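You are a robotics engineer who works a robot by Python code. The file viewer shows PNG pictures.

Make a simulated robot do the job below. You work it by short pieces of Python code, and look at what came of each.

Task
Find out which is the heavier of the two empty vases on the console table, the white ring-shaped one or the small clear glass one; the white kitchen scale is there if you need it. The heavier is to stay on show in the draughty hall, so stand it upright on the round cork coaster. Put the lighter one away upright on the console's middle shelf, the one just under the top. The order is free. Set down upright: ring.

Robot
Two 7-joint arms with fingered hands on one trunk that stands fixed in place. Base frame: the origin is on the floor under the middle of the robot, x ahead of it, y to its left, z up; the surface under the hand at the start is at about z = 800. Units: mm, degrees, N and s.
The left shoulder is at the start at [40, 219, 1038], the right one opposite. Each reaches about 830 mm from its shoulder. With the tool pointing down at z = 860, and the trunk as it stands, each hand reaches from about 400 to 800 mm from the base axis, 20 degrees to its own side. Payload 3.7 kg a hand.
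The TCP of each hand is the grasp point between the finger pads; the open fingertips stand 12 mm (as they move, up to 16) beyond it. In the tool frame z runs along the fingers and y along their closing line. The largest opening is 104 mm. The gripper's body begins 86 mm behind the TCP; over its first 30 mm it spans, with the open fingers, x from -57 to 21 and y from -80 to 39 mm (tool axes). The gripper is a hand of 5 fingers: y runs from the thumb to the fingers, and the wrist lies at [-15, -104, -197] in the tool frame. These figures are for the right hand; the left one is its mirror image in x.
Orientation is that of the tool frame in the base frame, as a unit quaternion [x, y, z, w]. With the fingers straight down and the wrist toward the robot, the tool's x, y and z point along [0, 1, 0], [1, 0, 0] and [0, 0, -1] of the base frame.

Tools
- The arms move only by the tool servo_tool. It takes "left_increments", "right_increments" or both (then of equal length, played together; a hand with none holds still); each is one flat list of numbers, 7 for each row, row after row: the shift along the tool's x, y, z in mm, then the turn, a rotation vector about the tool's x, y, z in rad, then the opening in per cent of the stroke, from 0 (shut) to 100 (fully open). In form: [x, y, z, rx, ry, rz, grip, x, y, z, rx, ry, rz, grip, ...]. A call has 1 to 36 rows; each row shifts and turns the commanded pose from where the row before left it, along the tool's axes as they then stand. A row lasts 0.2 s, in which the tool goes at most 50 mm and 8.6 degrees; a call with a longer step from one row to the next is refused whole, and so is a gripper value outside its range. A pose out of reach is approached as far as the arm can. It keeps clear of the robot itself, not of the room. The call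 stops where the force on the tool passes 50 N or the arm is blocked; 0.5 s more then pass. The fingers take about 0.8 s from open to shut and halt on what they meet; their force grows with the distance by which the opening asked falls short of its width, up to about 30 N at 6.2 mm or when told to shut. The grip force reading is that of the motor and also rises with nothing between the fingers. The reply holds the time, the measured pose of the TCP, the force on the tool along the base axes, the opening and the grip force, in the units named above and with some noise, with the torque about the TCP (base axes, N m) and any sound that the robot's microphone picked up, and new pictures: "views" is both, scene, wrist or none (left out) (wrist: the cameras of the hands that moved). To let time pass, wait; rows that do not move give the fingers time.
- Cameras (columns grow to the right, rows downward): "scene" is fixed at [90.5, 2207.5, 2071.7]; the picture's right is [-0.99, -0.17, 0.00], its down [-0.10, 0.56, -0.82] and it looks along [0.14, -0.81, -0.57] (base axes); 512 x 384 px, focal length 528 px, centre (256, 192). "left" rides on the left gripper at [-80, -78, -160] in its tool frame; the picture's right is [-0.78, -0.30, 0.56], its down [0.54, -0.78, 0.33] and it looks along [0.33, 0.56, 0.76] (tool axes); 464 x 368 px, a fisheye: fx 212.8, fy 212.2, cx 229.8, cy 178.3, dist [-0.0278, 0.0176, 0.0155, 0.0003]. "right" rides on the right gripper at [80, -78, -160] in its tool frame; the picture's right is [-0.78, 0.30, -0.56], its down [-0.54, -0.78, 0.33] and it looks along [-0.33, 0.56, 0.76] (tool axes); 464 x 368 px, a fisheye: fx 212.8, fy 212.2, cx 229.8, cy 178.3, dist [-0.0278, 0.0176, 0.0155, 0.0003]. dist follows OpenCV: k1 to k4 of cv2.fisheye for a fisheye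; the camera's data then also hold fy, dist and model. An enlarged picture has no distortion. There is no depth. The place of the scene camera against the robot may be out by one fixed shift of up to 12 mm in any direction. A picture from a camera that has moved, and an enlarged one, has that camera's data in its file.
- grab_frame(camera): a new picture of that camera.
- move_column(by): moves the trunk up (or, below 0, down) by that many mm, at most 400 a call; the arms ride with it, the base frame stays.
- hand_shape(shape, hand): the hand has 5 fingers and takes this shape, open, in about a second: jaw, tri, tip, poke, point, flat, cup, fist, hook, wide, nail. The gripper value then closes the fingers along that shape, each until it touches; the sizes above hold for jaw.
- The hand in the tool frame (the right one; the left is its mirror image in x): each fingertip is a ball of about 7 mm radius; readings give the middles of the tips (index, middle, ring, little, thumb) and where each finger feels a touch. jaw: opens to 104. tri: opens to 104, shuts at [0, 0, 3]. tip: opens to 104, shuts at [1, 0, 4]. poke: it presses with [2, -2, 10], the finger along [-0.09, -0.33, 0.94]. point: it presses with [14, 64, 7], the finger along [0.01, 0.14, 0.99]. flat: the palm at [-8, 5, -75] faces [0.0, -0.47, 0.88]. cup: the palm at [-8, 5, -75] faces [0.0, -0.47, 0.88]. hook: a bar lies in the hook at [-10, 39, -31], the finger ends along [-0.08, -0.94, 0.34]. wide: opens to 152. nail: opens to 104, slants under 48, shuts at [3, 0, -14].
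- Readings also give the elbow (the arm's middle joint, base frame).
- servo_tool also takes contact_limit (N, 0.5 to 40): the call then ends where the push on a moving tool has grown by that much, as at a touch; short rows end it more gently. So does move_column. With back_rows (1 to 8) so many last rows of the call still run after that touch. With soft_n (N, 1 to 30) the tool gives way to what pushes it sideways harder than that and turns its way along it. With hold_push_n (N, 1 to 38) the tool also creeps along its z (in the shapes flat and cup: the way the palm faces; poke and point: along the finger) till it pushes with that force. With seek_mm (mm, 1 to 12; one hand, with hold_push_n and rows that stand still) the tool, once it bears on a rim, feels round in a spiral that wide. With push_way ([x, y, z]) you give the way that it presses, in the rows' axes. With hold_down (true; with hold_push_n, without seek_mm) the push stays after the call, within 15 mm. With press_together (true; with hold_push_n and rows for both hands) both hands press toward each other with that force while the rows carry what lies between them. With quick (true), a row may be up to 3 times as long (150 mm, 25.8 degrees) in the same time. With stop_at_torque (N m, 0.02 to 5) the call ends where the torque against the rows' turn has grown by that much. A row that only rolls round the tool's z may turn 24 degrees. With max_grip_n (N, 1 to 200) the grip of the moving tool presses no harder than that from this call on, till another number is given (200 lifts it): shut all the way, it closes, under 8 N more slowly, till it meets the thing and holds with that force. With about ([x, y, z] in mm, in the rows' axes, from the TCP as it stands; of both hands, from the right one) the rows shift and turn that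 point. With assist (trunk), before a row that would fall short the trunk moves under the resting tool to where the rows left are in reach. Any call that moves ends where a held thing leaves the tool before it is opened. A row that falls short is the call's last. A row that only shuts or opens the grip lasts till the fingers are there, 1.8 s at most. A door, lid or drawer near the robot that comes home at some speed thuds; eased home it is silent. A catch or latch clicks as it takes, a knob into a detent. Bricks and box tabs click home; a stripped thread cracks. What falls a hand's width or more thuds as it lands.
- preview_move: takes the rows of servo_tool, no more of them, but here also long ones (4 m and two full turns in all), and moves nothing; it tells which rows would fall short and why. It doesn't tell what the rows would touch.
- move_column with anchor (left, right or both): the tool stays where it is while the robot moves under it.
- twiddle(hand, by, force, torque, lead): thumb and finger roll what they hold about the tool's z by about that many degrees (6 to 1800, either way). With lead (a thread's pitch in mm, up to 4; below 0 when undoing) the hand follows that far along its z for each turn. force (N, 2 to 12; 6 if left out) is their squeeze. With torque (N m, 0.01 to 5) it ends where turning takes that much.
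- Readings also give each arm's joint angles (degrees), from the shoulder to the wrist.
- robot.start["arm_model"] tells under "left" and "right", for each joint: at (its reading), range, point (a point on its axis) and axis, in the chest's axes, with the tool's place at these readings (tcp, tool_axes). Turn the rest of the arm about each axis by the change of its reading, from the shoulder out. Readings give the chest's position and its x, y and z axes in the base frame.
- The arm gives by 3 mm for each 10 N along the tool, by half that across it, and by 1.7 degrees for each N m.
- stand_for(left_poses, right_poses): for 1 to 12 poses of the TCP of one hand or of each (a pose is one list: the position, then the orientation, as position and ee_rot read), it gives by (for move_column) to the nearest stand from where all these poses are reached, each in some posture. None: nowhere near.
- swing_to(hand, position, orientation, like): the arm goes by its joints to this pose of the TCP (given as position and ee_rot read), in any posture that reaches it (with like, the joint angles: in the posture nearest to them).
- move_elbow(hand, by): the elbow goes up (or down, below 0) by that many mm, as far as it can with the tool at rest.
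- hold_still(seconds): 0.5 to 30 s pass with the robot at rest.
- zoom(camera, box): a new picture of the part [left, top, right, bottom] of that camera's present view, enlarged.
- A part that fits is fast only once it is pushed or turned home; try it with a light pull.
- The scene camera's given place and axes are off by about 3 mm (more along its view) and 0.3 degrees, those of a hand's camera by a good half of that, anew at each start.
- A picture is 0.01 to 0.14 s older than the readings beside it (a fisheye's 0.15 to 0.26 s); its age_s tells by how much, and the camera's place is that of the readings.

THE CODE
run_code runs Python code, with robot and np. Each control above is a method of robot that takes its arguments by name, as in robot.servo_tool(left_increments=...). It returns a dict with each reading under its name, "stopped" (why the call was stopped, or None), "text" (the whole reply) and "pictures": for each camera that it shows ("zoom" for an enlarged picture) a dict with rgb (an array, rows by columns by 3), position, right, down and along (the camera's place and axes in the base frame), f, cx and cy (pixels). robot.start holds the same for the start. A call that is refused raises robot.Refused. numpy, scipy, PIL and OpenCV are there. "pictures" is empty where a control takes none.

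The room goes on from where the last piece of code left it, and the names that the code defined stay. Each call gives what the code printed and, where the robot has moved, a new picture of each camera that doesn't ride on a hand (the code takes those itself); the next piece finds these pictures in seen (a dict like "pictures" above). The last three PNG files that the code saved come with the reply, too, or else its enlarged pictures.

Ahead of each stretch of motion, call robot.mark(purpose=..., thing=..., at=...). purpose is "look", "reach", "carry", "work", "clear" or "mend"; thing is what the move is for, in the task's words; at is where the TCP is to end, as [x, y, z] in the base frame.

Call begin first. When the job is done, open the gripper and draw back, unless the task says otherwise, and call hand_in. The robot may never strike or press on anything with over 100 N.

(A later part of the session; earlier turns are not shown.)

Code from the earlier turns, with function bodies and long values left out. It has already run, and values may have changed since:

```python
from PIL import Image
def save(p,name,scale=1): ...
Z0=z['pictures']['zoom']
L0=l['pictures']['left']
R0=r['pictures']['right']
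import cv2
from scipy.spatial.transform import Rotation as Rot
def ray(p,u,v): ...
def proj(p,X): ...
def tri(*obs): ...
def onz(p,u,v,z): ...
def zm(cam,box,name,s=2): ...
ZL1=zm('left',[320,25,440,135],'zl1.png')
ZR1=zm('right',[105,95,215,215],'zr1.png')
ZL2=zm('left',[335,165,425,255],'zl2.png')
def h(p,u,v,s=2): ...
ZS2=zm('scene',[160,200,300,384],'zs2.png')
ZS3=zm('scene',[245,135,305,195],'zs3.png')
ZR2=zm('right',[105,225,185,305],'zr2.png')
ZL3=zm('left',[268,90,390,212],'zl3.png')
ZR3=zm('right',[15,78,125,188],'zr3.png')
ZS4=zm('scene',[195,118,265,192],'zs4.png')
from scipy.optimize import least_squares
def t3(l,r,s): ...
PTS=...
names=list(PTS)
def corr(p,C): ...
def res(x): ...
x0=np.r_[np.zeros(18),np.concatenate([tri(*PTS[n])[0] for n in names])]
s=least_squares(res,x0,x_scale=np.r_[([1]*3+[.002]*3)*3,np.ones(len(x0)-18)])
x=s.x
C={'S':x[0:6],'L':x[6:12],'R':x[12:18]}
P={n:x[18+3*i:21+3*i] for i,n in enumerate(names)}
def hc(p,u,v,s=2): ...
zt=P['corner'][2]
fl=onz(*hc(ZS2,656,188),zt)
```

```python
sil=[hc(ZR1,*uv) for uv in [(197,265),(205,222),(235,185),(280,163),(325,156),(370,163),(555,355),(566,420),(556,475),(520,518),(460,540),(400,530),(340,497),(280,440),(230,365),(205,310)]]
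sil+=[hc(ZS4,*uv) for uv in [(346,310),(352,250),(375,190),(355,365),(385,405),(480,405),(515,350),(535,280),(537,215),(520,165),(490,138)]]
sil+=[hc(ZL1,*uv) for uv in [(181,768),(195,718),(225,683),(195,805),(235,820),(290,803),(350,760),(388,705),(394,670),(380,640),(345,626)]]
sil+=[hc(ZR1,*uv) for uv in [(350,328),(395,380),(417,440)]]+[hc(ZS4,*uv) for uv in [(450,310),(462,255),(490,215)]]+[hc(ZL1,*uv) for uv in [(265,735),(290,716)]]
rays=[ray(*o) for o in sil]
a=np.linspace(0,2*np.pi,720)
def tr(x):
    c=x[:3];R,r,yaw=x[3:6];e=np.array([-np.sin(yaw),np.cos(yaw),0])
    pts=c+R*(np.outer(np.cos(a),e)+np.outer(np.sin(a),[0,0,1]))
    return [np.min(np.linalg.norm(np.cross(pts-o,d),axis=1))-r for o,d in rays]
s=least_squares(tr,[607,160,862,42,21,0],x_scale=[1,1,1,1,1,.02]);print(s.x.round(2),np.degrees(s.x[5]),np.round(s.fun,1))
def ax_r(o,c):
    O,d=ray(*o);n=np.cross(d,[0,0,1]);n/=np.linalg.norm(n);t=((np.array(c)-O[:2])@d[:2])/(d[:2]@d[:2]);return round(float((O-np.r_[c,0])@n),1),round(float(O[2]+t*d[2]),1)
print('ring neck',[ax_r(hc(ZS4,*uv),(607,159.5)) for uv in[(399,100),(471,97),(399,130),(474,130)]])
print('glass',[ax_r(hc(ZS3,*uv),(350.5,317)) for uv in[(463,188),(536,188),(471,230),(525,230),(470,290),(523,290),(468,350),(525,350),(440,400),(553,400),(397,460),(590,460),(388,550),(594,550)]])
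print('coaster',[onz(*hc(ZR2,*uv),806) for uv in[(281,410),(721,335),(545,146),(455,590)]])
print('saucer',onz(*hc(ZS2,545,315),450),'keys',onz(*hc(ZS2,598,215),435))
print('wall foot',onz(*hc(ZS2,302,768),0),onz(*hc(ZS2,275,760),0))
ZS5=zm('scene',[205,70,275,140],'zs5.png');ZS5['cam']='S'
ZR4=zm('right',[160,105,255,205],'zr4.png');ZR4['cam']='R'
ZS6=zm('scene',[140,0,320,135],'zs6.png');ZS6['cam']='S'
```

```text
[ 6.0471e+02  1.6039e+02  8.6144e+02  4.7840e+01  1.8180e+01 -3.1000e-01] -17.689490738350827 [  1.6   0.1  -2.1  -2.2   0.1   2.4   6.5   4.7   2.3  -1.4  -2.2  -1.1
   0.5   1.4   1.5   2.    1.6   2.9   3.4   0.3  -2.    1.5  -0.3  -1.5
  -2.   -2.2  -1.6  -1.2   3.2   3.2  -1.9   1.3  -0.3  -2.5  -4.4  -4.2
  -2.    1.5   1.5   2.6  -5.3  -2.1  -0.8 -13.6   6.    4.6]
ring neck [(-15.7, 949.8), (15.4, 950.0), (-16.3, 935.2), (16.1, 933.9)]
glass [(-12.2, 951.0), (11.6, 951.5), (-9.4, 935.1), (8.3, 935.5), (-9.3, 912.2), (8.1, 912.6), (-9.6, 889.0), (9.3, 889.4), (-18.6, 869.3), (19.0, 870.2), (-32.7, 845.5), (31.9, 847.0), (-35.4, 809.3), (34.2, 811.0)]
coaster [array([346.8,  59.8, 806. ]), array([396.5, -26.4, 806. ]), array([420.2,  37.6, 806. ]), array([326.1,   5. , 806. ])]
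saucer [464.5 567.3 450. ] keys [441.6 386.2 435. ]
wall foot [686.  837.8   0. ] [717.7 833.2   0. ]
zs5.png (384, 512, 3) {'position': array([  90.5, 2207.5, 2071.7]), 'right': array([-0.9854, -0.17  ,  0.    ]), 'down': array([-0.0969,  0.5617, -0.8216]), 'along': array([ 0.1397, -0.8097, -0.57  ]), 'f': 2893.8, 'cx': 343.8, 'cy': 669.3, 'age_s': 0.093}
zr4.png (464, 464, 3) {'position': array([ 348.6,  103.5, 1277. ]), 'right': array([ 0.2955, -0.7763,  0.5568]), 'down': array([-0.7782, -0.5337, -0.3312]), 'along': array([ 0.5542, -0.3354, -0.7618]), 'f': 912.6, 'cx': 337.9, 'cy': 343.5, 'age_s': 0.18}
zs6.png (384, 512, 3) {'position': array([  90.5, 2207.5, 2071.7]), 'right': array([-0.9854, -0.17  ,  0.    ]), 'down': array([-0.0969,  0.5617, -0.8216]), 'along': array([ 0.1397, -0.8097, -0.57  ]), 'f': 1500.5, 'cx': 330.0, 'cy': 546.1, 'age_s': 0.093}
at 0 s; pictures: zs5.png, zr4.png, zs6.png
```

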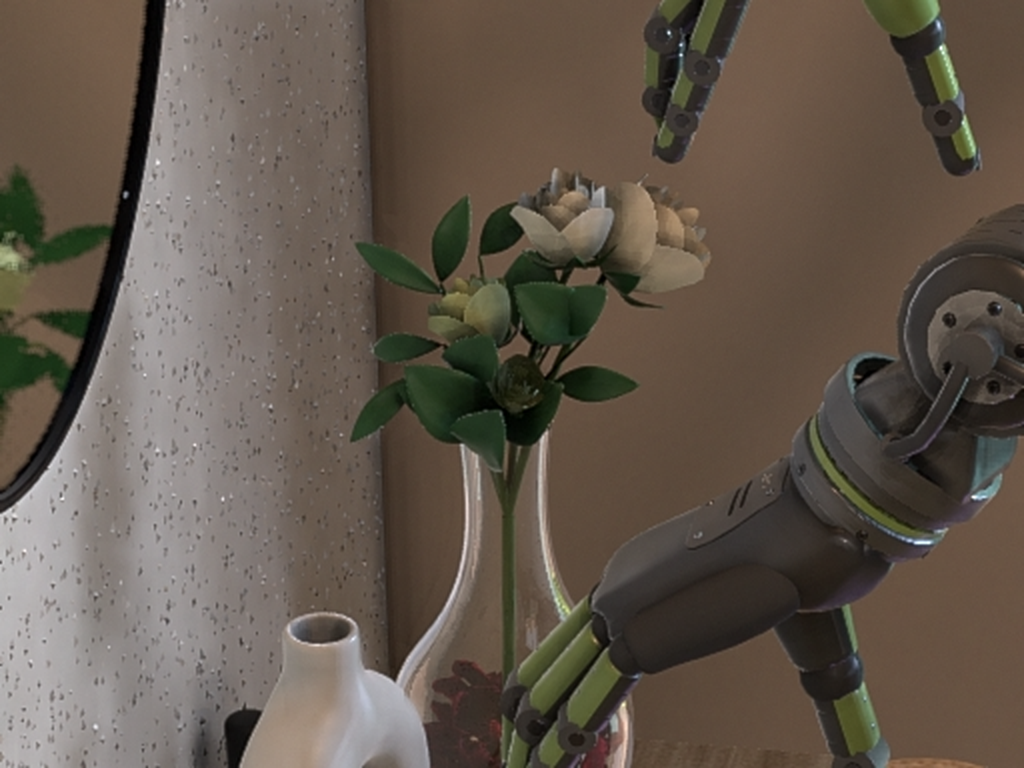

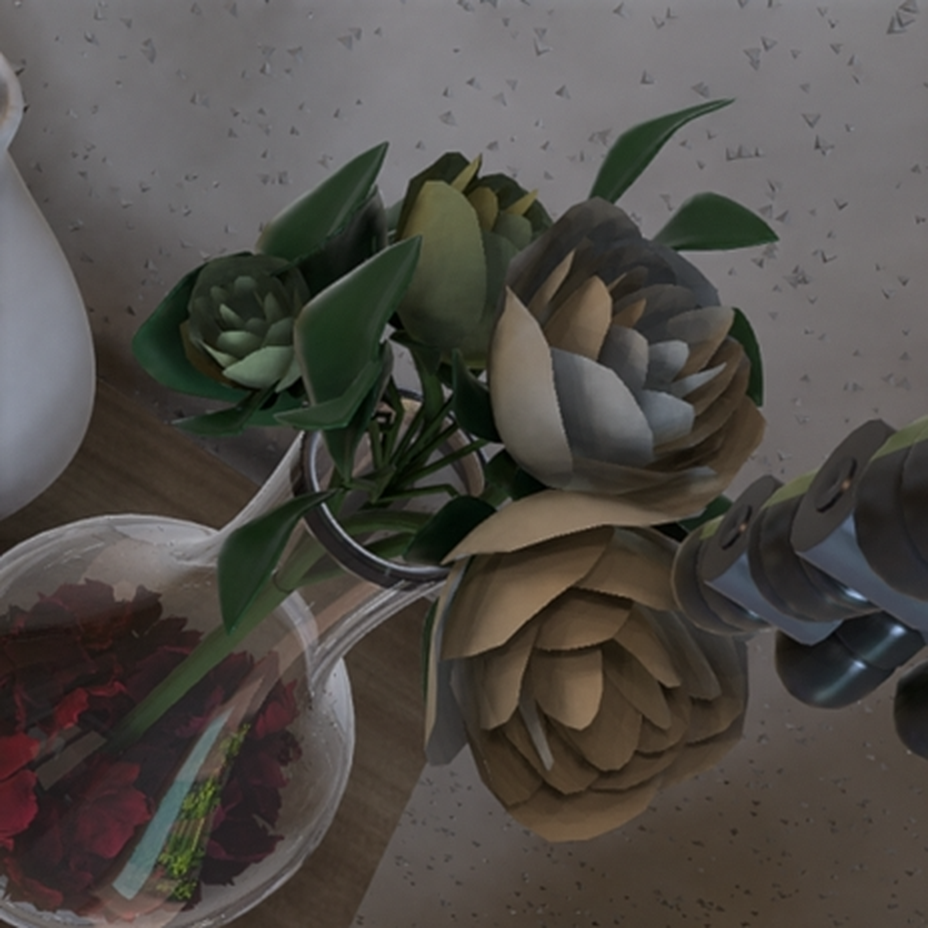

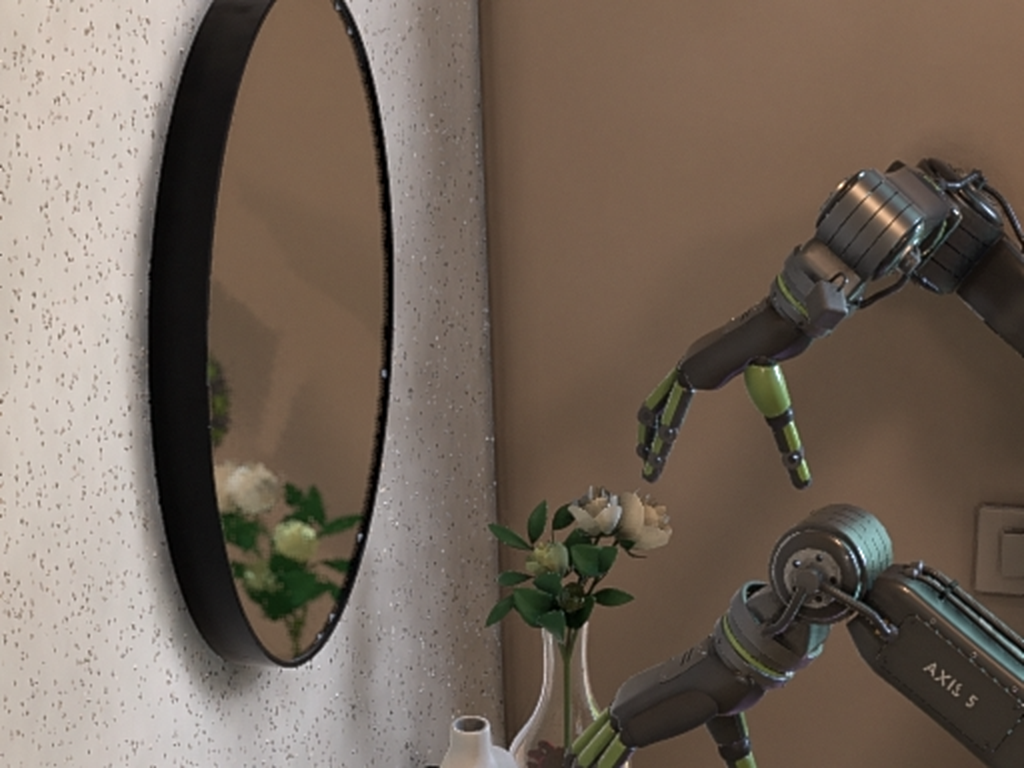

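```python
ZS6['cam']='S'
print('bud',tri(hc(ZR4,243,318),hc(ZS5,520,383),hc(ZL1,660,272)))
print('white',tri(hc(ZR4,630,350),hc(ZS5,565,215)))
print('tan',tri(hc(ZR4,590,660),hc(ZS5,655,240)))
print('leaf tip',tri(hc(ZR4,230,632),hc(ZS5,638,385)), tri(hc(ZR4,733,100),hc(ZS5,356,243)))
print('leaf low',tri(hc(ZR4,133,345),hc(ZS5,500,470),hc(ZL1,636,375)))
print('flower vase',onz(*hc(ZR1,590,688),850),onz(*hc(ZR1,420,700),850))
print('room corner',onz(*hc(R0,383,476),0),onz(*hc(R0,303,672),0))
for X in(660,700):
    o,d=ray(*hc(ZS6,290,667));print('mirror low',(o+d*(X-o[0])/d[0]).round())
o,d=ray(*hc(ZS6,487,300));print('corner ray',[(o+d*(X-o[0])/d[0]).round() for X in(690,700,710)])
def ori(side,yaw,th):
    # yaw: direction (deg) of tool y (thumb->fingers) in the base plane; th: dip of the fingers
    n=np.array([np.cos(np.radians(yaw)),np.sin(np.radians(yaw)),0])
    a=np.cross(n,[0,0,1]) if side=='left' else np.cross([0,0,1],n)
    z=a*np.cos(np.radians(th))-np.array([0,0,1])*np.sin(np.radians(th))
    return Rot.from_matrix(np.c_[np.cross(n,z),n,z])
ST=robot.start
def pose(side): return np.array(ST[side+'_position'],float),Rot.from_quat(ST[side+'_ee_rot'])
def rows_from(p0,R0,poses):
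    out=[];p,R=p0,R0
    for q,Q,g in poses:
        out+=list(R.inv().apply(q-p))+list((R.inv()*Q).as_rotvec())+[float(g)];p,R=q,Q
    return [float(v) for v in out]
from scipy.spatial.transform import Slerp
from scipy.interpolate import PchipInterpolator
def path(p0,R0,g0,wps):
    # wps: (pos,Rot,grip,n_rows); smooth through the waypoints
    t=np.r_[0,np.cumsum([w[3] for w in wps])]
    Ps=PchipInterpolator(t,np.array([p0]+[np.array(w[0],float) for w in wps]))
    Rs=Slerp(t,Rot.concatenate([R0]+[w[1] for w in wps]))
    return [(Ps(i),Rs(i),np.interp(i,t,[g0]+[w[2] for w in wps])) for i in range(1,t[-1]+1)]
pl,Rl=pose('left');pr,Rr=pose('right')
RL=ori('left',-10,45);RR=ori('right',-15,42)
a=rows_from(pl,Rl,path(pl,Rl,100,[([607,160,938],RL,60,12)]))
b=rows_from(pr,Rr,path(pr,Rr,100,[([350,317,922],RR,60,12)]))
r=robot.preview_move(left_increments=a,right_increments=b);print(r)
```

```text
bud (array([ 537. ,   90.2, 1033.4]), [0.8, 0.5, 1.1])
white (array([ 526.3,   46.1, 1090. ]), [1.1, 1.1])
tan (array([ 491.7,   26.4, 1071.9]), [0.1, 0.1])
leaf tip (array([ 491.5,   65.7, 1024.7]), [0.6, 0.6]) (array([ 615. ,   40.5, 1067.2]), [0.3, 0.3])
leaf low (array([ 538.4,   97.2, 1003.5]), [4.3, 7.5, 10.4])
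flower vase [550.3  50.1 850. ] [517.4  92.8 850. ]
room corner [ 705.3 -354.3    0. ] [  10.4 -347.9    0. ]
mirror low [ 660.  444. 1138.]
mirror low [ 700.  319. 1073.]
corner ray [array([ 690., -297., 1125.]), array([ 700., -339., 1110.]), array([ 710., -381., 1094.])]
{'stopped': None, 'text': 'every row is in reach\nleft fingertips at the last pose, as now bent (base frame): [[661.0, 143.0, 941.0], [664.0, 154.0, 928.0], [668.0, 168.0, 919.0], [669.0, 193.0, 921.0], [547.0, 168.0, 937.0]]\nright fingertips at the last pose, as now bent (base frame): [[406.0, 308.0, 925.0], [404.0, 297.0, 911.0], [401.0, 283.0, 901.0], [392.0, 260.0, 903.0], [292.0, 333.0, 921.0]]', 'every row is in reach': '', 'left fingertips at the last pose, as now bent (base frame)': [[661.0, 143.0, 941.0], [664.0, 154.0, 928.0], [668.0, 168.0, 919.0], [669.0, 193.0, 921.0], [547.0, 168.0, 937.0]], 'right fingertips at the last pose, as now bent (base frame)': [[406.0, 308.0, 925.0], [404.0, 297.0, 911.0], [401.0, 283.0, 901.0], [392.0, 260.0, 903.0], [292.0, 333.0, 921.0]], 'pictures': {}}
at 0 s; pictures: scene
```

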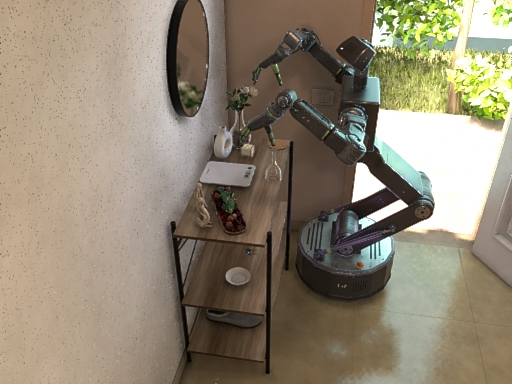

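```python
def show(r):
    global ST
    ST=r
    print('t',r['time_s'],'stopped',r['stopped'])
    for k in('position','ee_rot','ft_force','moment','gripper_width','finger_force','fingertips','joint angles','elbow'): print(' ',k,r.get('left_'+k))
    print('  right',r.get('right_position'),'chest',r.get('chest position'))
    ex=[k for k in r if not k.startswith(('left_','right_','chest','trunk')) and k not in('text','pictures','stopped','time_s')]
    ex+=[k for k in r if k.startswith('left_') and k[5:] not in('position','ee_rot','ft_force','moment','gripper_width','finger_force','fingertips','joint angles','elbow','shape')]
    for k in ex: print(' ',k,r[k])
G=np.array([350.5,317,0]);RG=ori('left',0,45);zg=RG.apply([0,0,1])
gg=np.array([350.5,318.5,922])
pre=gg-55*zg
pl,Rl=pose('left')
rows=rows_from(pl,Rl,path(pl,Rl,100,[(pre,RG,62,8)]))
print(robot.preview_move(left_increments=rows)['text'])
robot.mark(purpose='reach',thing='small clear glass vase',at=gg.tolist())
r=robot.hand_shape(shape='tri',hand='left');show(r)
r=robot.servo_tool(left_increments=rows,views='none');show(r)
L1=robot.grab_frame(camera='left')['pictures']['left'];save(L1,'l1.png',2)
u,v=proj(L1,[350.5,317,900]);ZL4=zm('left',[int(u-60),int(v-60),int(u+60),int(v+60)],'zl4.png')
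ZS7=zm('scene',[235,115,315,195],'zs7.png');ZS7['cam']='S'
```

```text
every row is in reach
left fingertips at the last pose, as now bent (base frame): [[407.0, 350.0, 964.0], [408.0, 362.0, 951.0], [409.0, 377.0, 942.0], [406.0, 401.0, 944.0], [290.0, 355.0, 960.0]]
t 0.9 stopped None
  position [393.6, 459.6, 1059.5]
  ee_rot [0.707, 0.707, -0.001, 0.0]
  ft_force [0.0, -0.3, -0.2]
  moment [0.03, -0.02, 0.0]
  gripper_width 101.9
  finger_force 0.1
  fingertips [[-7.5, 58.0, 3.2], [9.5, 59.0, 4.0], [25.7, -7.8, -51.5], [36.2, -9.2, -56.0], [0.0, -59.1, 2.2]]
  joint angles [12.6, 100.1, 21.5, 101.6, 98.4, -85.0, 15.1]
  elbow [42.0, 528.9, 1103.3]
  right [425.9, 22.3, 1118.3] chest [0.4, 2.2, 1036.8]
t 3.8 stopped None
  position [348.7, 356.8, 962.4]
  ee_rot [0.652, 0.654, -0.271, 0.271]
  ft_force [-0.3, -0.3, -0.1]
  moment [0.0, -0.04, 0.01]
  gripper_width 66.5
  finger_force 0.0
  fingertips [[-7.3, 39.2, 3.7], [8.8, 38.6, 4.0], [24.9, -7.1, -55.2], [36.2, -8.3, -61.5], [-0.2, -40.1, 4.7]]
  joint angles [6.0, 51.7, 44.4, 116.9, 98.1, -98.9, 35.0]
  elbow [75.6, 477.4, 852.7]
  right [425.8, 22.3, 1118.3] chest [-0.1, 1.9, 1037.8]
  left joints allow a turn about the tool's z of [120.0, -180.0]
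zl4.png (464, 464, 3) {'position': array([ 269. ,  412. , 1130.9]), 'right': array([-0.2923, -0.9437,  0.1544]), 'down': array([-0.7772,  0.1404, -0.6133]), 'along': array([ 0.5572, -0.2993, -0.7746]), 'f': 693.9, 'cx': 134.4, 'cy': 25.3, 'age_s': 0.213}
zs7.png (384, 512, 3) {'position': array([  90.5, 2207.5, 2071.7]), 'right': array([-0.9854, -0.17  ,  0.    ]), 'down': array([-0.0969,  0.5617, -0.8216]), 'along': array([ 0.1397, -0.8097, -0.57  ]), 'f': 2532.1, 'cx': 164.8, 'cy': 369.6, 'age_s': 0.111}
at 4 s; pictures: scene, l1.png, zl4.png, zs7.png
```

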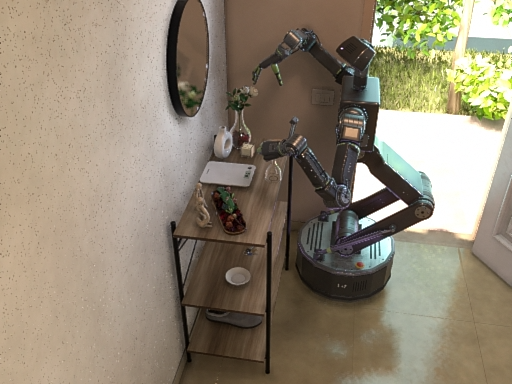

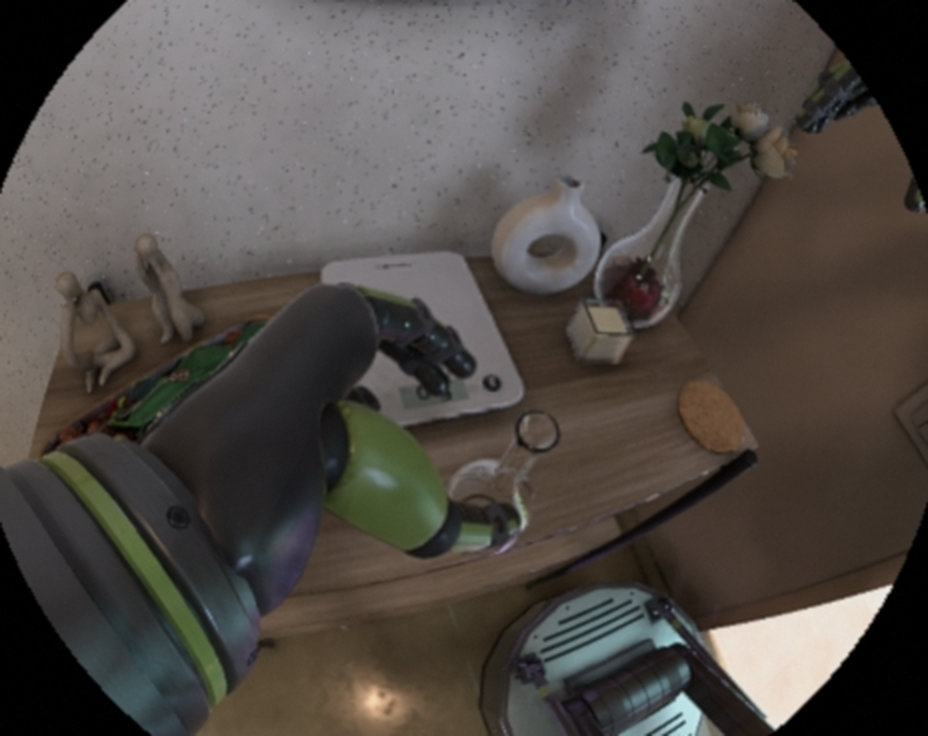

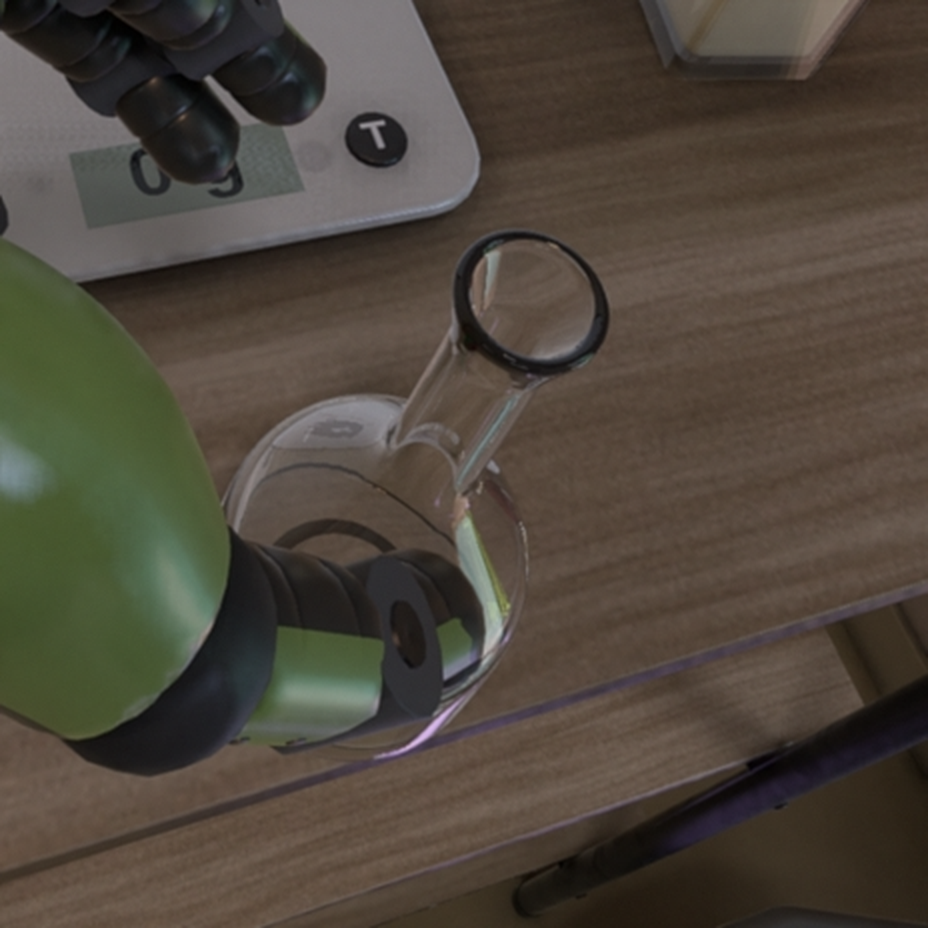

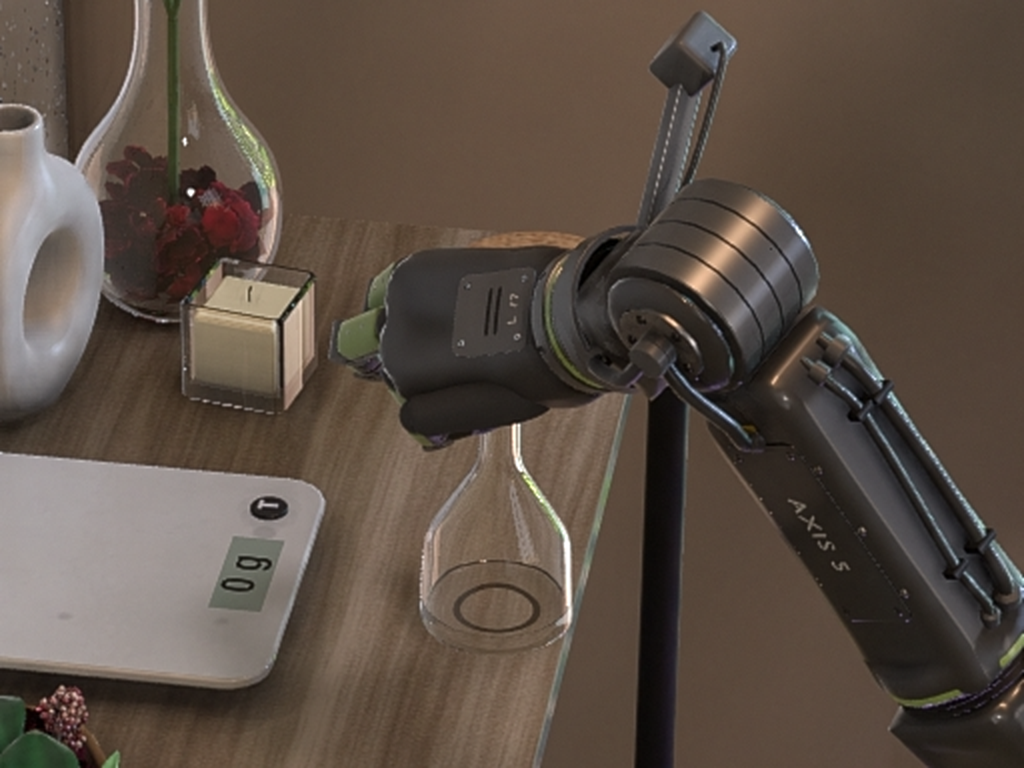

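```python
def camR(p): return np.c_[p['right'],p['down'],p['along']]
CL_t=camR(L0).T@C['L'][:3];CL_r=camR(L0).T@C['L'][3:]
def hl(p,u,v,s=2):
    q=dict(p);M=camR(p);R=Rot.from_rotvec(M@CL_r).as_matrix();q['position']=p['position']+M@CL_t
    for k in('right','down','along'): q[k]=R@p[k]
    return h(q,u,v,s)
print(onz(*h(ZL4,531,302),951),onz(*hl(ZL4,531,302),951),tri(hl(ZL4,531,302),hl(ZL2,442,376),hc(ZS3,499,187)))
print('T',onz(*h(ZL4,377,139),821.3),onz(*hl(ZL4,377,139),821.3))
tp,TR=pose('left')
for nm,uv,ft in(('index',(283,72),[-7.3,39.2,3.7]),('middle',(194,140),[8.8,38.6,4.0])):
    X=tp+TR.apply(ft);print(nm,X.round(1),proj(ZL4,X)*2+.5,proj(hl(ZL4,0,0)[0],X)*2+.5)
u,v=proj(L1,[605,160,880]);ZL5=zm('left',[int(u-40),int(v-40),int(u+40),int(v+40)],'zl5.png')
```

```text
[345.  317.1 951. ] [346.9 318.6 951. ] (array([350.1, 316.4, 949.8]), [2.6, 1.1, 1.6])
T [456.5 271.5 821.3] [458.2 273.3 821.3]
index [387.9 349.1 964.9] [262.43478619  54.64194616] [274.40947945  61.27879866]
middle [387.3 360.3 953.3] [185.70332174 112.78014789] [196.65806703 119.58601799]
zl5.png (464, 464, 3) {'position': array([ 269. ,  412. , 1130.9]), 'right': array([-0.2923, -0.9437,  0.1544]), 'down': array([-0.7772,  0.1404, -0.6133]), 'along': array([ 0.5572, -0.2993, -0.7746]), 'f': 1013.5, 'cx': -12.4, 'cy': 575.5, 'age_s': 0.213}
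at 4 s; pictures: zl5.png
```

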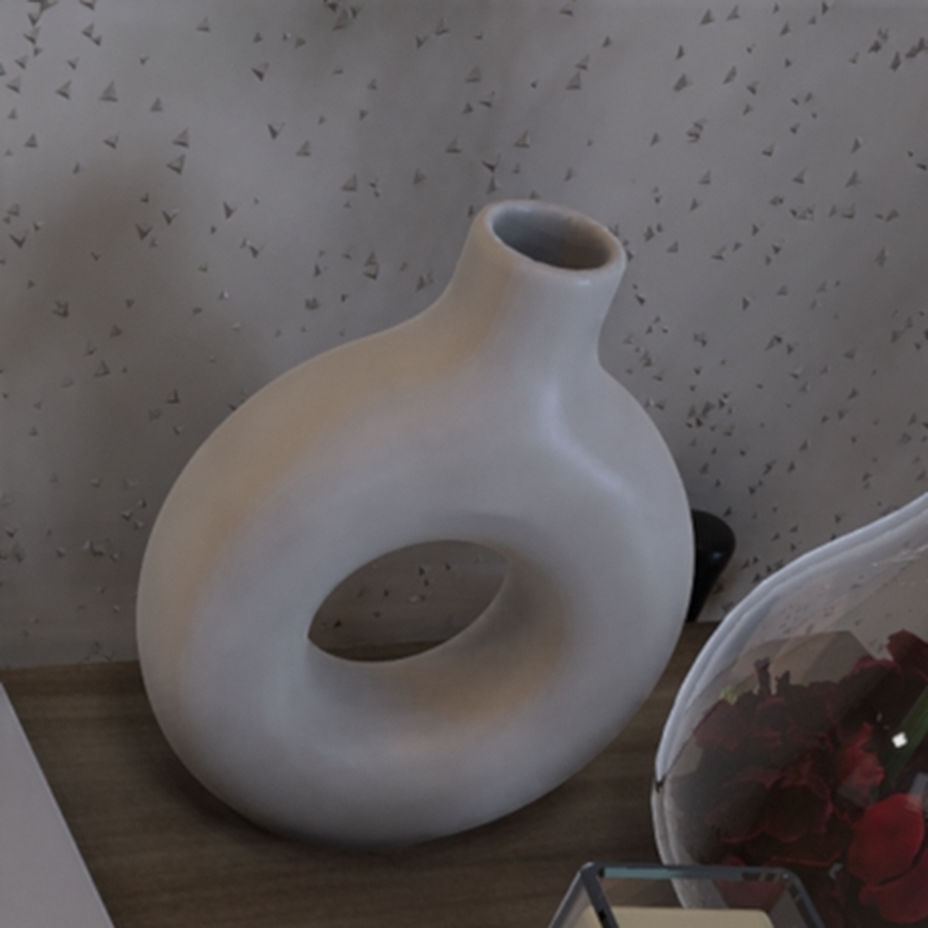

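```python
def mv(wps,g0,still=0,views='none',prev=False,**kw):
    p,R=pose('left');ps=path(p,R,g0,wps);ps+= [ps[-1]]*still
    rows=rows_from(p,R,ps)
    if prev: print(robot.preview_move(left_increments=rows)['text']);return
    r=robot.servo_tool(left_increments=rows,views=views,**kw);show(r);return r
def grip(g,n=1,**kw):
    r=robot.servo_tool(left_increments=[0,0,0,0,0,0,float(g)]*n,views='none',**kw);show(r);return r
def look(X,w,name):
    F=robot.grab_frame(camera='left')['pictures']['left'];u,v=proj(F,X)
    b=[int(max(0,u-w)),int(max(0,v-w)),int(min(464,u+w)),int(min(368,v+w))]
    p=robot.zoom(camera='left',box=b)['pictures']['zoom'];save(p,name,2);return F,p
S0=robot.start['pictures']['scene'];S0['cam']='S'
def slook(X,w,name):
    u,v=proj(corr(S0,C),X);b=[int(u-w),int(v-w*.75),int(u+w),int(v+w*.75)]
    p=robot.zoom(camera='scene',box=b)['pictures']['zoom'];p['cam']='S';save(p,name,2);return p
gg=np.array([349.8,319,922])
r=mv([(gg,RG,50,4)],62,still=3)
r=grip(0,max_grip_n=14)
F,ZL6=look([350,317,900],60,'zl6.png')
ZS8=slook([350,317,880],40,'zs8.png')
```

```text
t 5.2 stopped None
  position [348.9, 319.3, 920.7]
  ee_rot [0.655, 0.651, -0.272, 0.27]
  ft_force [0.1, 0.0, -0.4]
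  moment [-0.03, 0.02, 0.02]
  gripper_width 50.1
  finger_force 0.1
  fingertips [[-7.8, 32.1, 3.6], [9.0, 32.7, 4.1], [24.6, -7.4, -54.2], [36.0, -7.5, -61.0], [-0.1, -33.5, 3.4]]
  joint angles [1.6, 44.9, 41.5, 123.9, 92.7, -95.2, 34.7]
  elbow [59.7, 451.0, 818.2]
  right [425.8, 22.4, 1118.3] chest [-0.1, 1.8, 1037.8]
  left joints allow a turn about the tool's z of [140.0, -150.0]
  left_mean force [0.01, 0.36, 0.28]
t 7.1 stopped None
  position [349.1, 319.4, 920.5]
  ee_rot [0.655, 0.652, -0.272, 0.269]
  ft_force [1.2, 0.5, -0.1]
  moment [0.03, 0.02, -0.01]
  gripper_width 12.8
  finger_force 14.2
  fingertips [[-10.0, 13.2, 4.4], [7.5, 12.2, 3.2], [24.8, -7.2, -58.6], [36.1, -7.9, -63.7], [0.0, -13.4, 2.9]]
  joint angles [1.6, 44.9, 41.5, 123.9, 92.7, -95.3, 34.7]
  elbow [59.7, 451.0, 818.2]
  right [425.9, 22.4, 1118.2] chest [-0.0, 1.8, 1037.8]
  left joints allow a turn about the tool's z of [140.0, -150.0]
  left_mean force [0.13, 0.07, 0.23]
  left_touch [[-6.9, 9.4, 2.1], [7.1, 8.2, 4.8], None, None, [-0.1, -6.6, 3.0]]
at 7 s; pictures: scene, zl6.png, zs8.png
```

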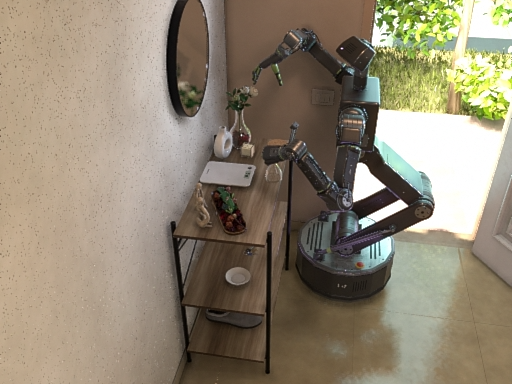

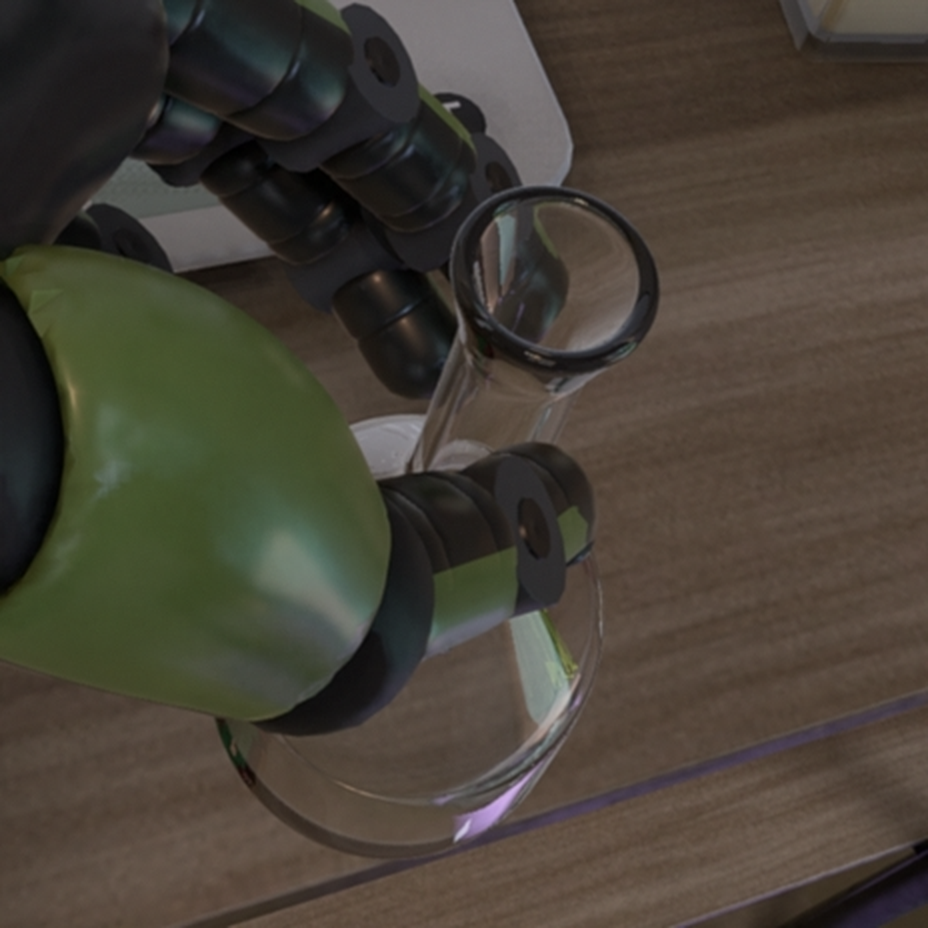

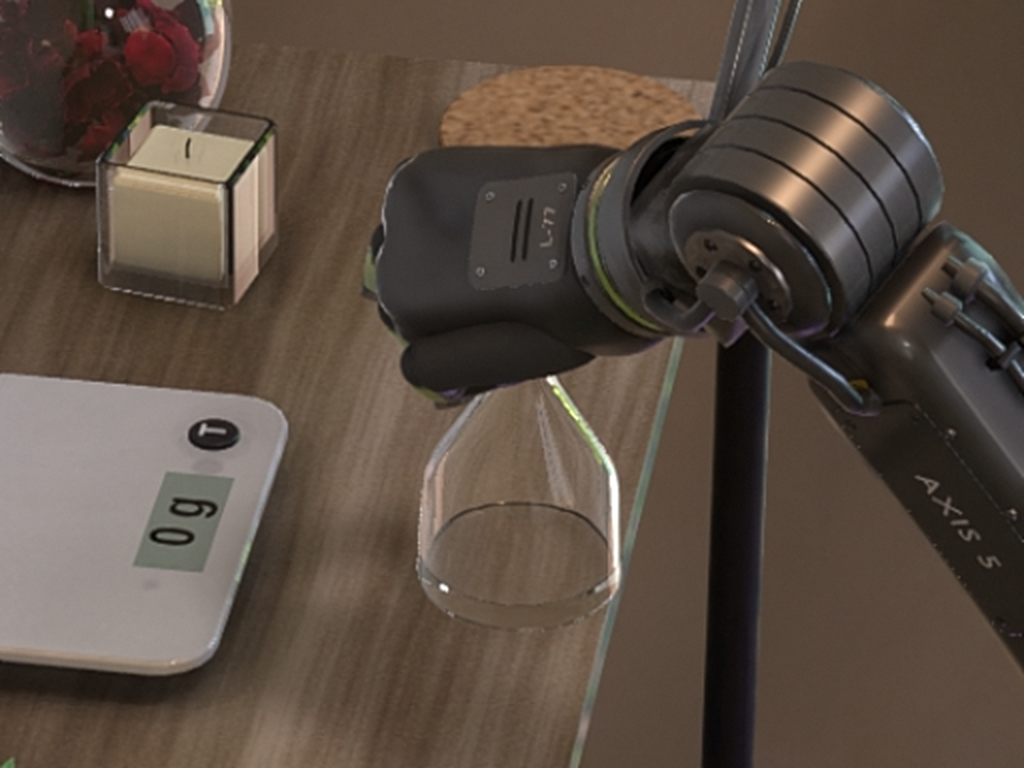

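```python
robot.mark(purpose='carry',thing='small clear glass vase onto the kitchen scale',at=[530,350,941])
r=mv([([352,320,948],RG,0,2),([395,326,975],RG,0,2),([500,345,975],RG,0,4),([530,350,953],RG,0,3)],0,still=4)
F,ZL7=look([530,350,900],60,'zl7.png')
ZS9=slook([530,350,880],40,'zs9.png')
```

```text
t 10.7 stopped None
  position [531.3, 351.0, 954.6]
  ee_rot [0.652, 0.655, -0.27, 0.271]
  ft_force [0.0, -0.2, -1.6]
  moment [0.0, 0.01, -0.01]
  gripper_width 10.4
  finger_force 13.6
  fingertips [[-8.4, 12.3, 3.7], [9.3, 12.0, 4.5], [25.5, -5.2, -64.8], [37.1, -4.7, -69.9], [0.0, -13.4, 2.9]]
  joint angles [44.1, 53.2, -3.4, 84.9, 87.9, -84.0, 24.6]
  elbow [185.6, 472.5, 914.3]
  right [426.4, 22.3, 1118.1] chest [2.2, 2.2, 1035.9]
  left joints allow a turn about the tool's z of [80.0, -120.0]
  left_mean force [-0.11, 0.05, -1.78]
  left_touch [[-6.9, 9.4, 2.8], [7.4, 8.1, 5.2], None, None, [-0.5, -6.9, 2.9]]
at 11 s; pictures: scene, zl7.png, zs9.png
```

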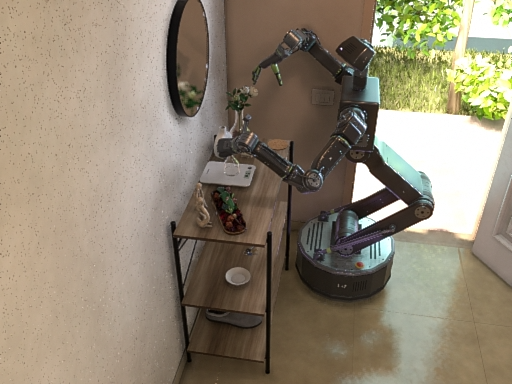

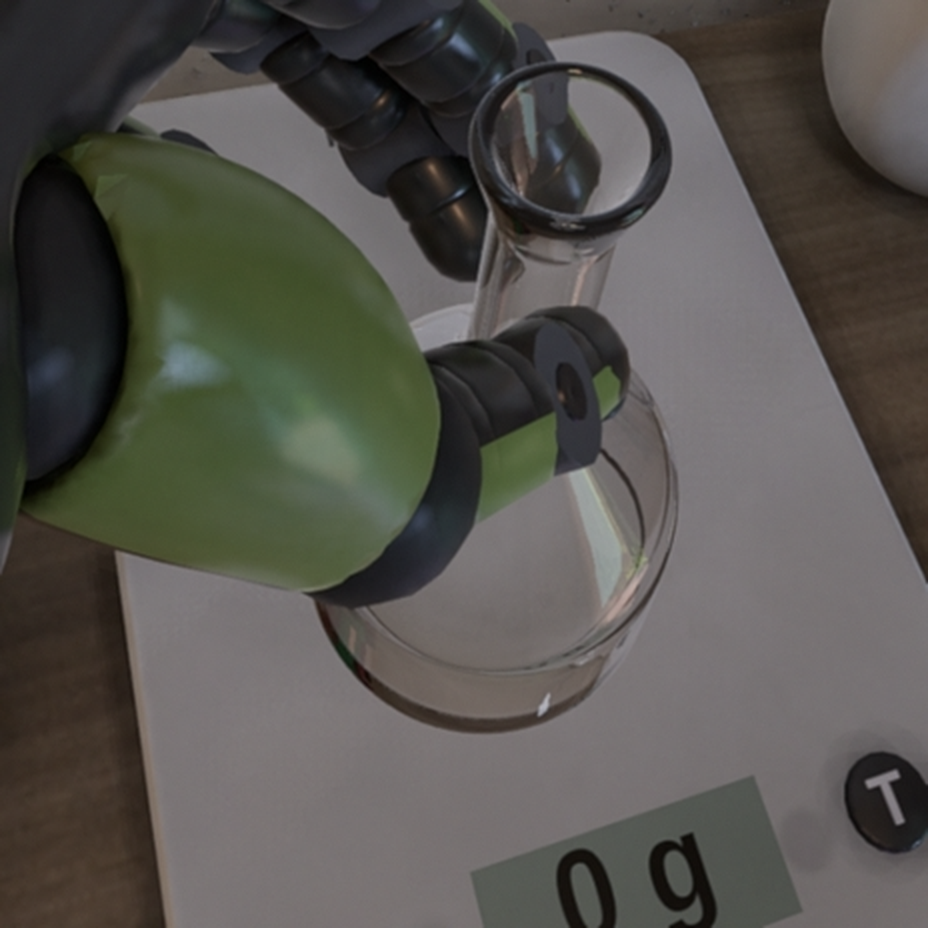

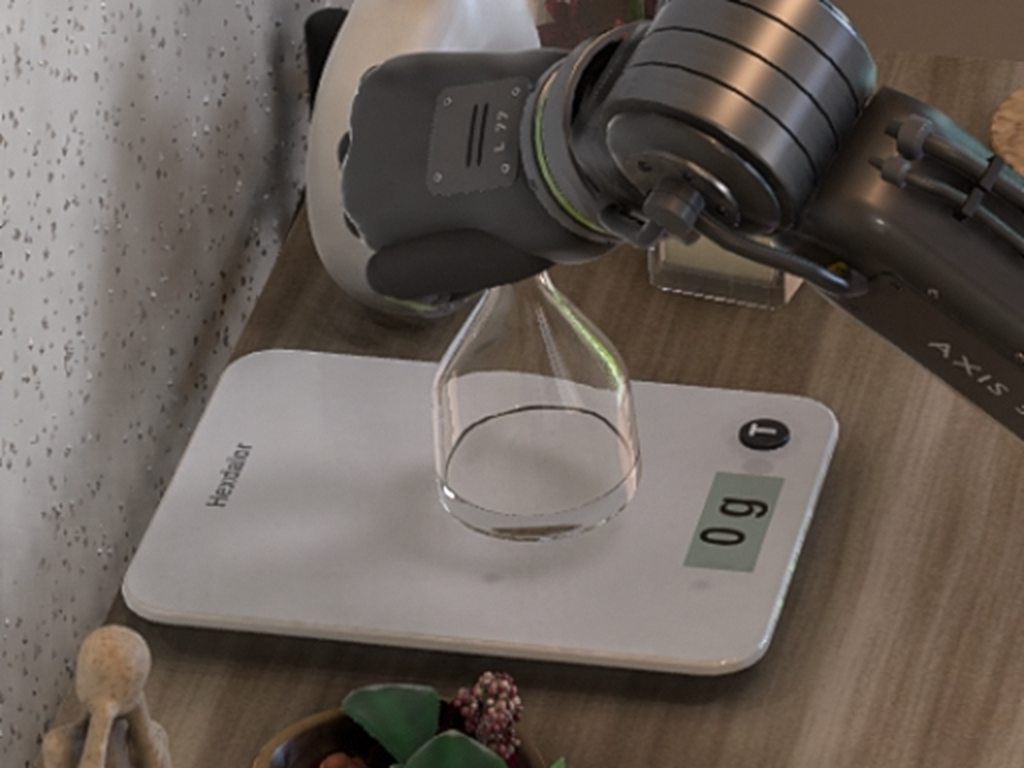

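```python
def circ(c,ax,r,n=360):
    ax=ax/np.linalg.norm(ax);e1=np.cross(ax,[0,1,0]);e1/=np.linalg.norm(e1);e2=np.cross(ax,e1);t=np.linspace(0,2*np.pi,n)
    return c+r*(np.outer(np.cos(t),e1)+np.outer(np.sin(t),e2))
GP=np.array([(0,28),(3,32),(9,34.8),(20,34),(45,32.3),(55,28),(70,18.8),(82,11),(89,9.4),(112,8.7),(135,8.9),(145,10.8),(150,11.9),(151.5,11)])
def draw_glass(p,base,ax,name):
    im=cv2.resize(p['rgb'].astype(np.uint8),None,fx=2,fy=2,interpolation=cv2.INTER_CUBIC).copy()
    q=hc(p,0,0)[0] if p.get('cam')=='S' else hl(p,0,0)[0]
    for hh,rr in GP[[0,2,4,6,8,10,12]]:
        pts=np.array([proj(q,X)*2+.5 for X in circ(base+ax*hh,ax,rr,60)]).astype(np.int32)
        cv2.polylines(im,[pts],True,(255,0,0),1)
    Image.fromarray(im).save(name)
hs=np.linspace(0,151.5,150);rs_=np.interp(hs,GP[:,0],GP[:,1])
def sil_d(o,d,base,ax,h0=0,h1=152):
    # signed distance of a ray to the solid of revolution
    t0=(base+ax*70-o)@d;t=t0+np.linspace(-120,120,961);X=o+np.outer(t,d)-base;hh=X@ax;rad=np.linalg.norm(X-np.outer(hh,ax),axis=1)
    dd=np.maximum(rad-np.interp(hh,hs,rs_),np.maximum(h0-hh,hh-h1));return dd.min()
def fit_glass(obs,mouth,x0,extra=None):
    rr=[ray(*o) for o in obs];mm=[ray(*o) for o in mouth]
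    def f(x):
        ax=np.array([x[3],x[4],1]);ax/=np.linalg.norm(ax);b=x[:3]
        r=[sil_d(o,d,b,ax) for o,d in rr]
        for o,d in mm:
            e=b+150*ax-o;r+=list(e-d*(e@d))
        if extra is not None:
            e=extra-b;r+=list(.7*(e-ax*119.5))
        return r
    s=least_squares(f,x0,x_scale=[1,1,1,.01,.01],diff_step=None);print(s.x[:3].round(1),np.degrees(s.x[3:]).round(1),np.round(s.fun,1));ax=np.r_[s.x[3:],1];return s.x[:3],ax/np.linalg.norm(ax)
tp,TR=pose('left')
obs=[hl(ZL7,*uv) for uv in[(316,605),(380,696),(490,733),(600,685),(678,490),(660,405),(472,320),(603,290)]]+[hc(ZS9,*uv) for uv in[(433,400),(435,475),(642,460),(631,385),(535,540),(460,325),(590,325)]]
b,ax=fit_glass(obs,[hl(ZL7,570,148)],[528,345,834,0,0],extra=tp+TR.apply([0,0,3]))
draw_glass(ZL7,b,ax,'a.png');draw_glass(ZS9,b,ax,'b.png')
print('T',onz(*hl(ZL7,890,802),821.3), onz(*hl(ZL7,753,775),820.5),P['dTR'])
```

```text
[526.5 341.5 833.9] [2.3 3.8] [ 0.2  0.5  0.7  0.1  0.2  0.7 -3.5 -0.1  0.7  0.7 -0.4  0.3 -1.5  1.8
 -1.8  0.1 -0.2  0.1 -0.  -0.3 -0.4]
T [462.1 272.1 821.3] [474.3 297.3 820.5] [475.51293934 297.33696841 820.83807232]
at 11 s; pictures: a.png, b.png
```

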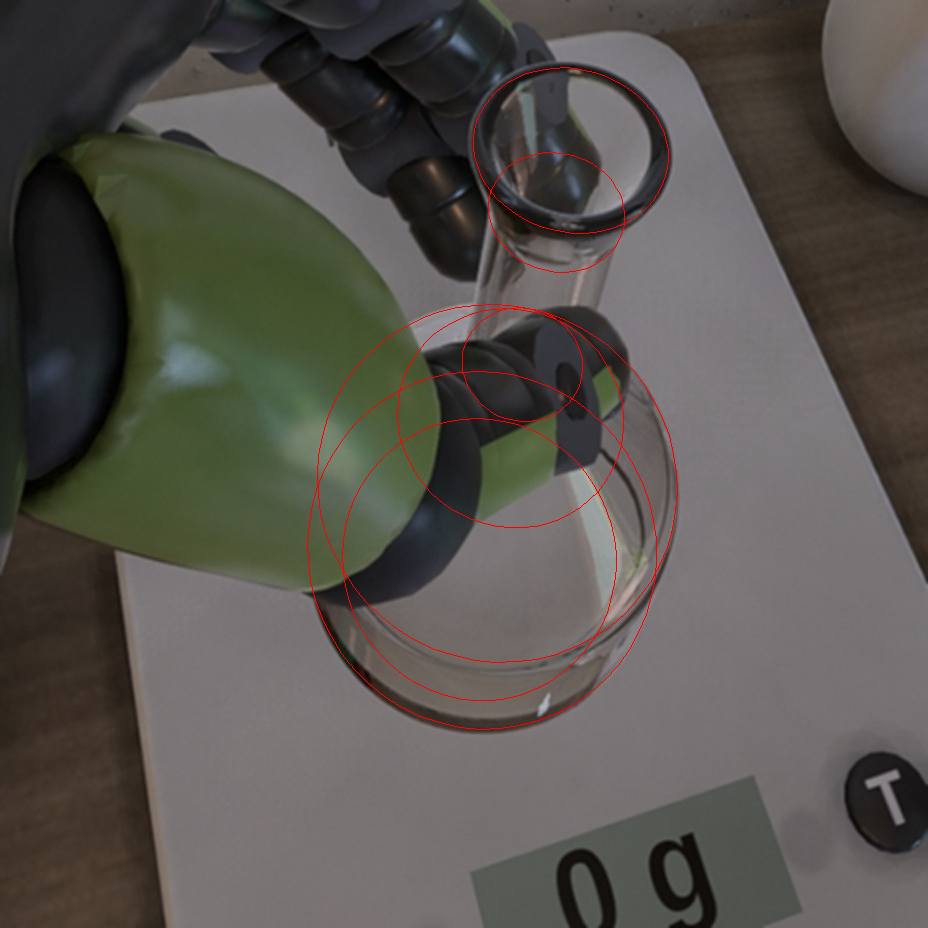

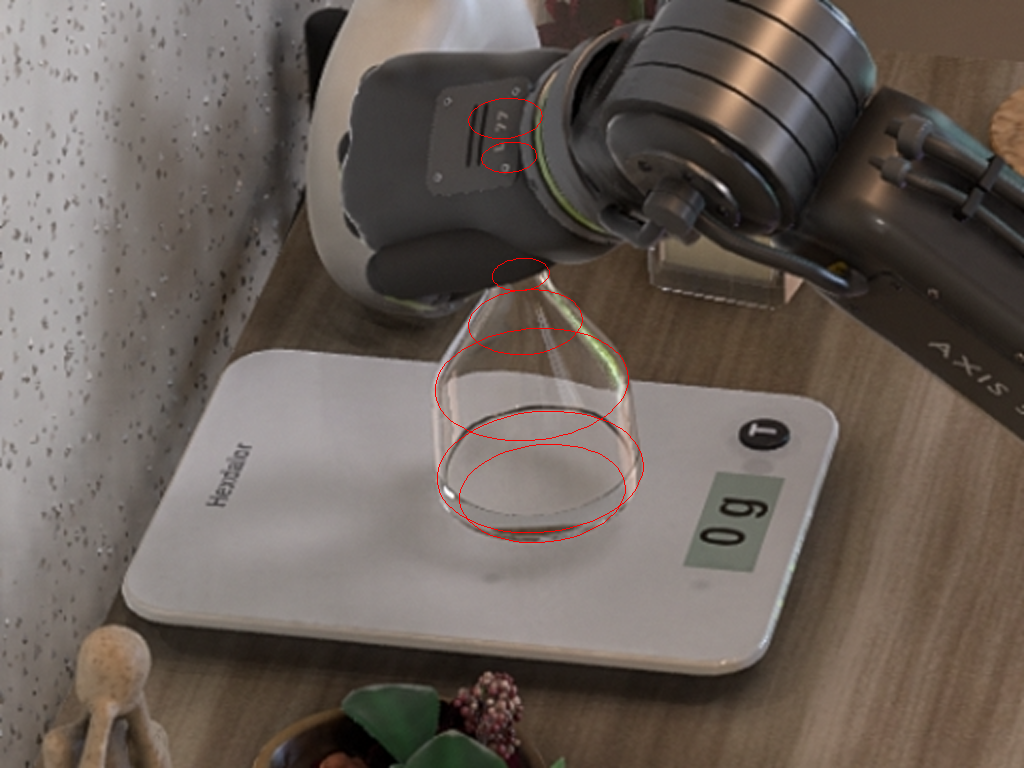

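```python
def level(ax):
    v=np.cross(ax,[0,0,1]);return Rot.from_rotvec(v/np.linalg.norm(v)*np.arcsin(np.linalg.norm(v)))
tp,TR=pose('left');Q=level(ax);RG2=Q*TR;off=Q.apply(tp-b);print(off)
r=mv([([530,350,820+off[2]+5],RG2,0,2),([530,350,820+off[2]-4],RG2,0,4)],0,contact_limit=2.0)
F,ZL8=look([530,350,900],70,'zl8.png')
ZS10=slook([530,350,880],40,'zs10.png')
```

```text
[-9.94034765e-02  1.54738091e+00  1.21142386e+02]
t 12.1 stopped None
  position [530.8, 349.2, 937.4]
  ee_rot [0.667, 0.657, -0.233, 0.263]
  ft_force [-0.4, 0.0, 0.9]
  moment [0.01, -0.01, -0.01]
  gripper_width 10.3
  finger_force 13.9
  fingertips [[-9.4, 12.3, 2.7], [9.3, 12.0, 4.5], [25.0, -4.1, -65.1], [36.9, -4.2, -70.7], [0.0, -13.4, 2.9]]
  joint angles [40.4, 53.7, -2.7, 88.5, 85.6, -81.0, 22.6]
  elbow [178.8, 473.2, 908.5]
  right [426.3, 22.3, 1118.1] chest [2.0, 2.1, 1035.9]
  left joints allow a turn about the tool's z of [80.0, -130.0]
  left_touch [[-6.9, 8.4, 2.4], [5.5, 8.4, 5.5], None, None, [-0.6, -7.8, 3.2]]
at 12 s; pictures: scene, zl8.png, zs10.png
```

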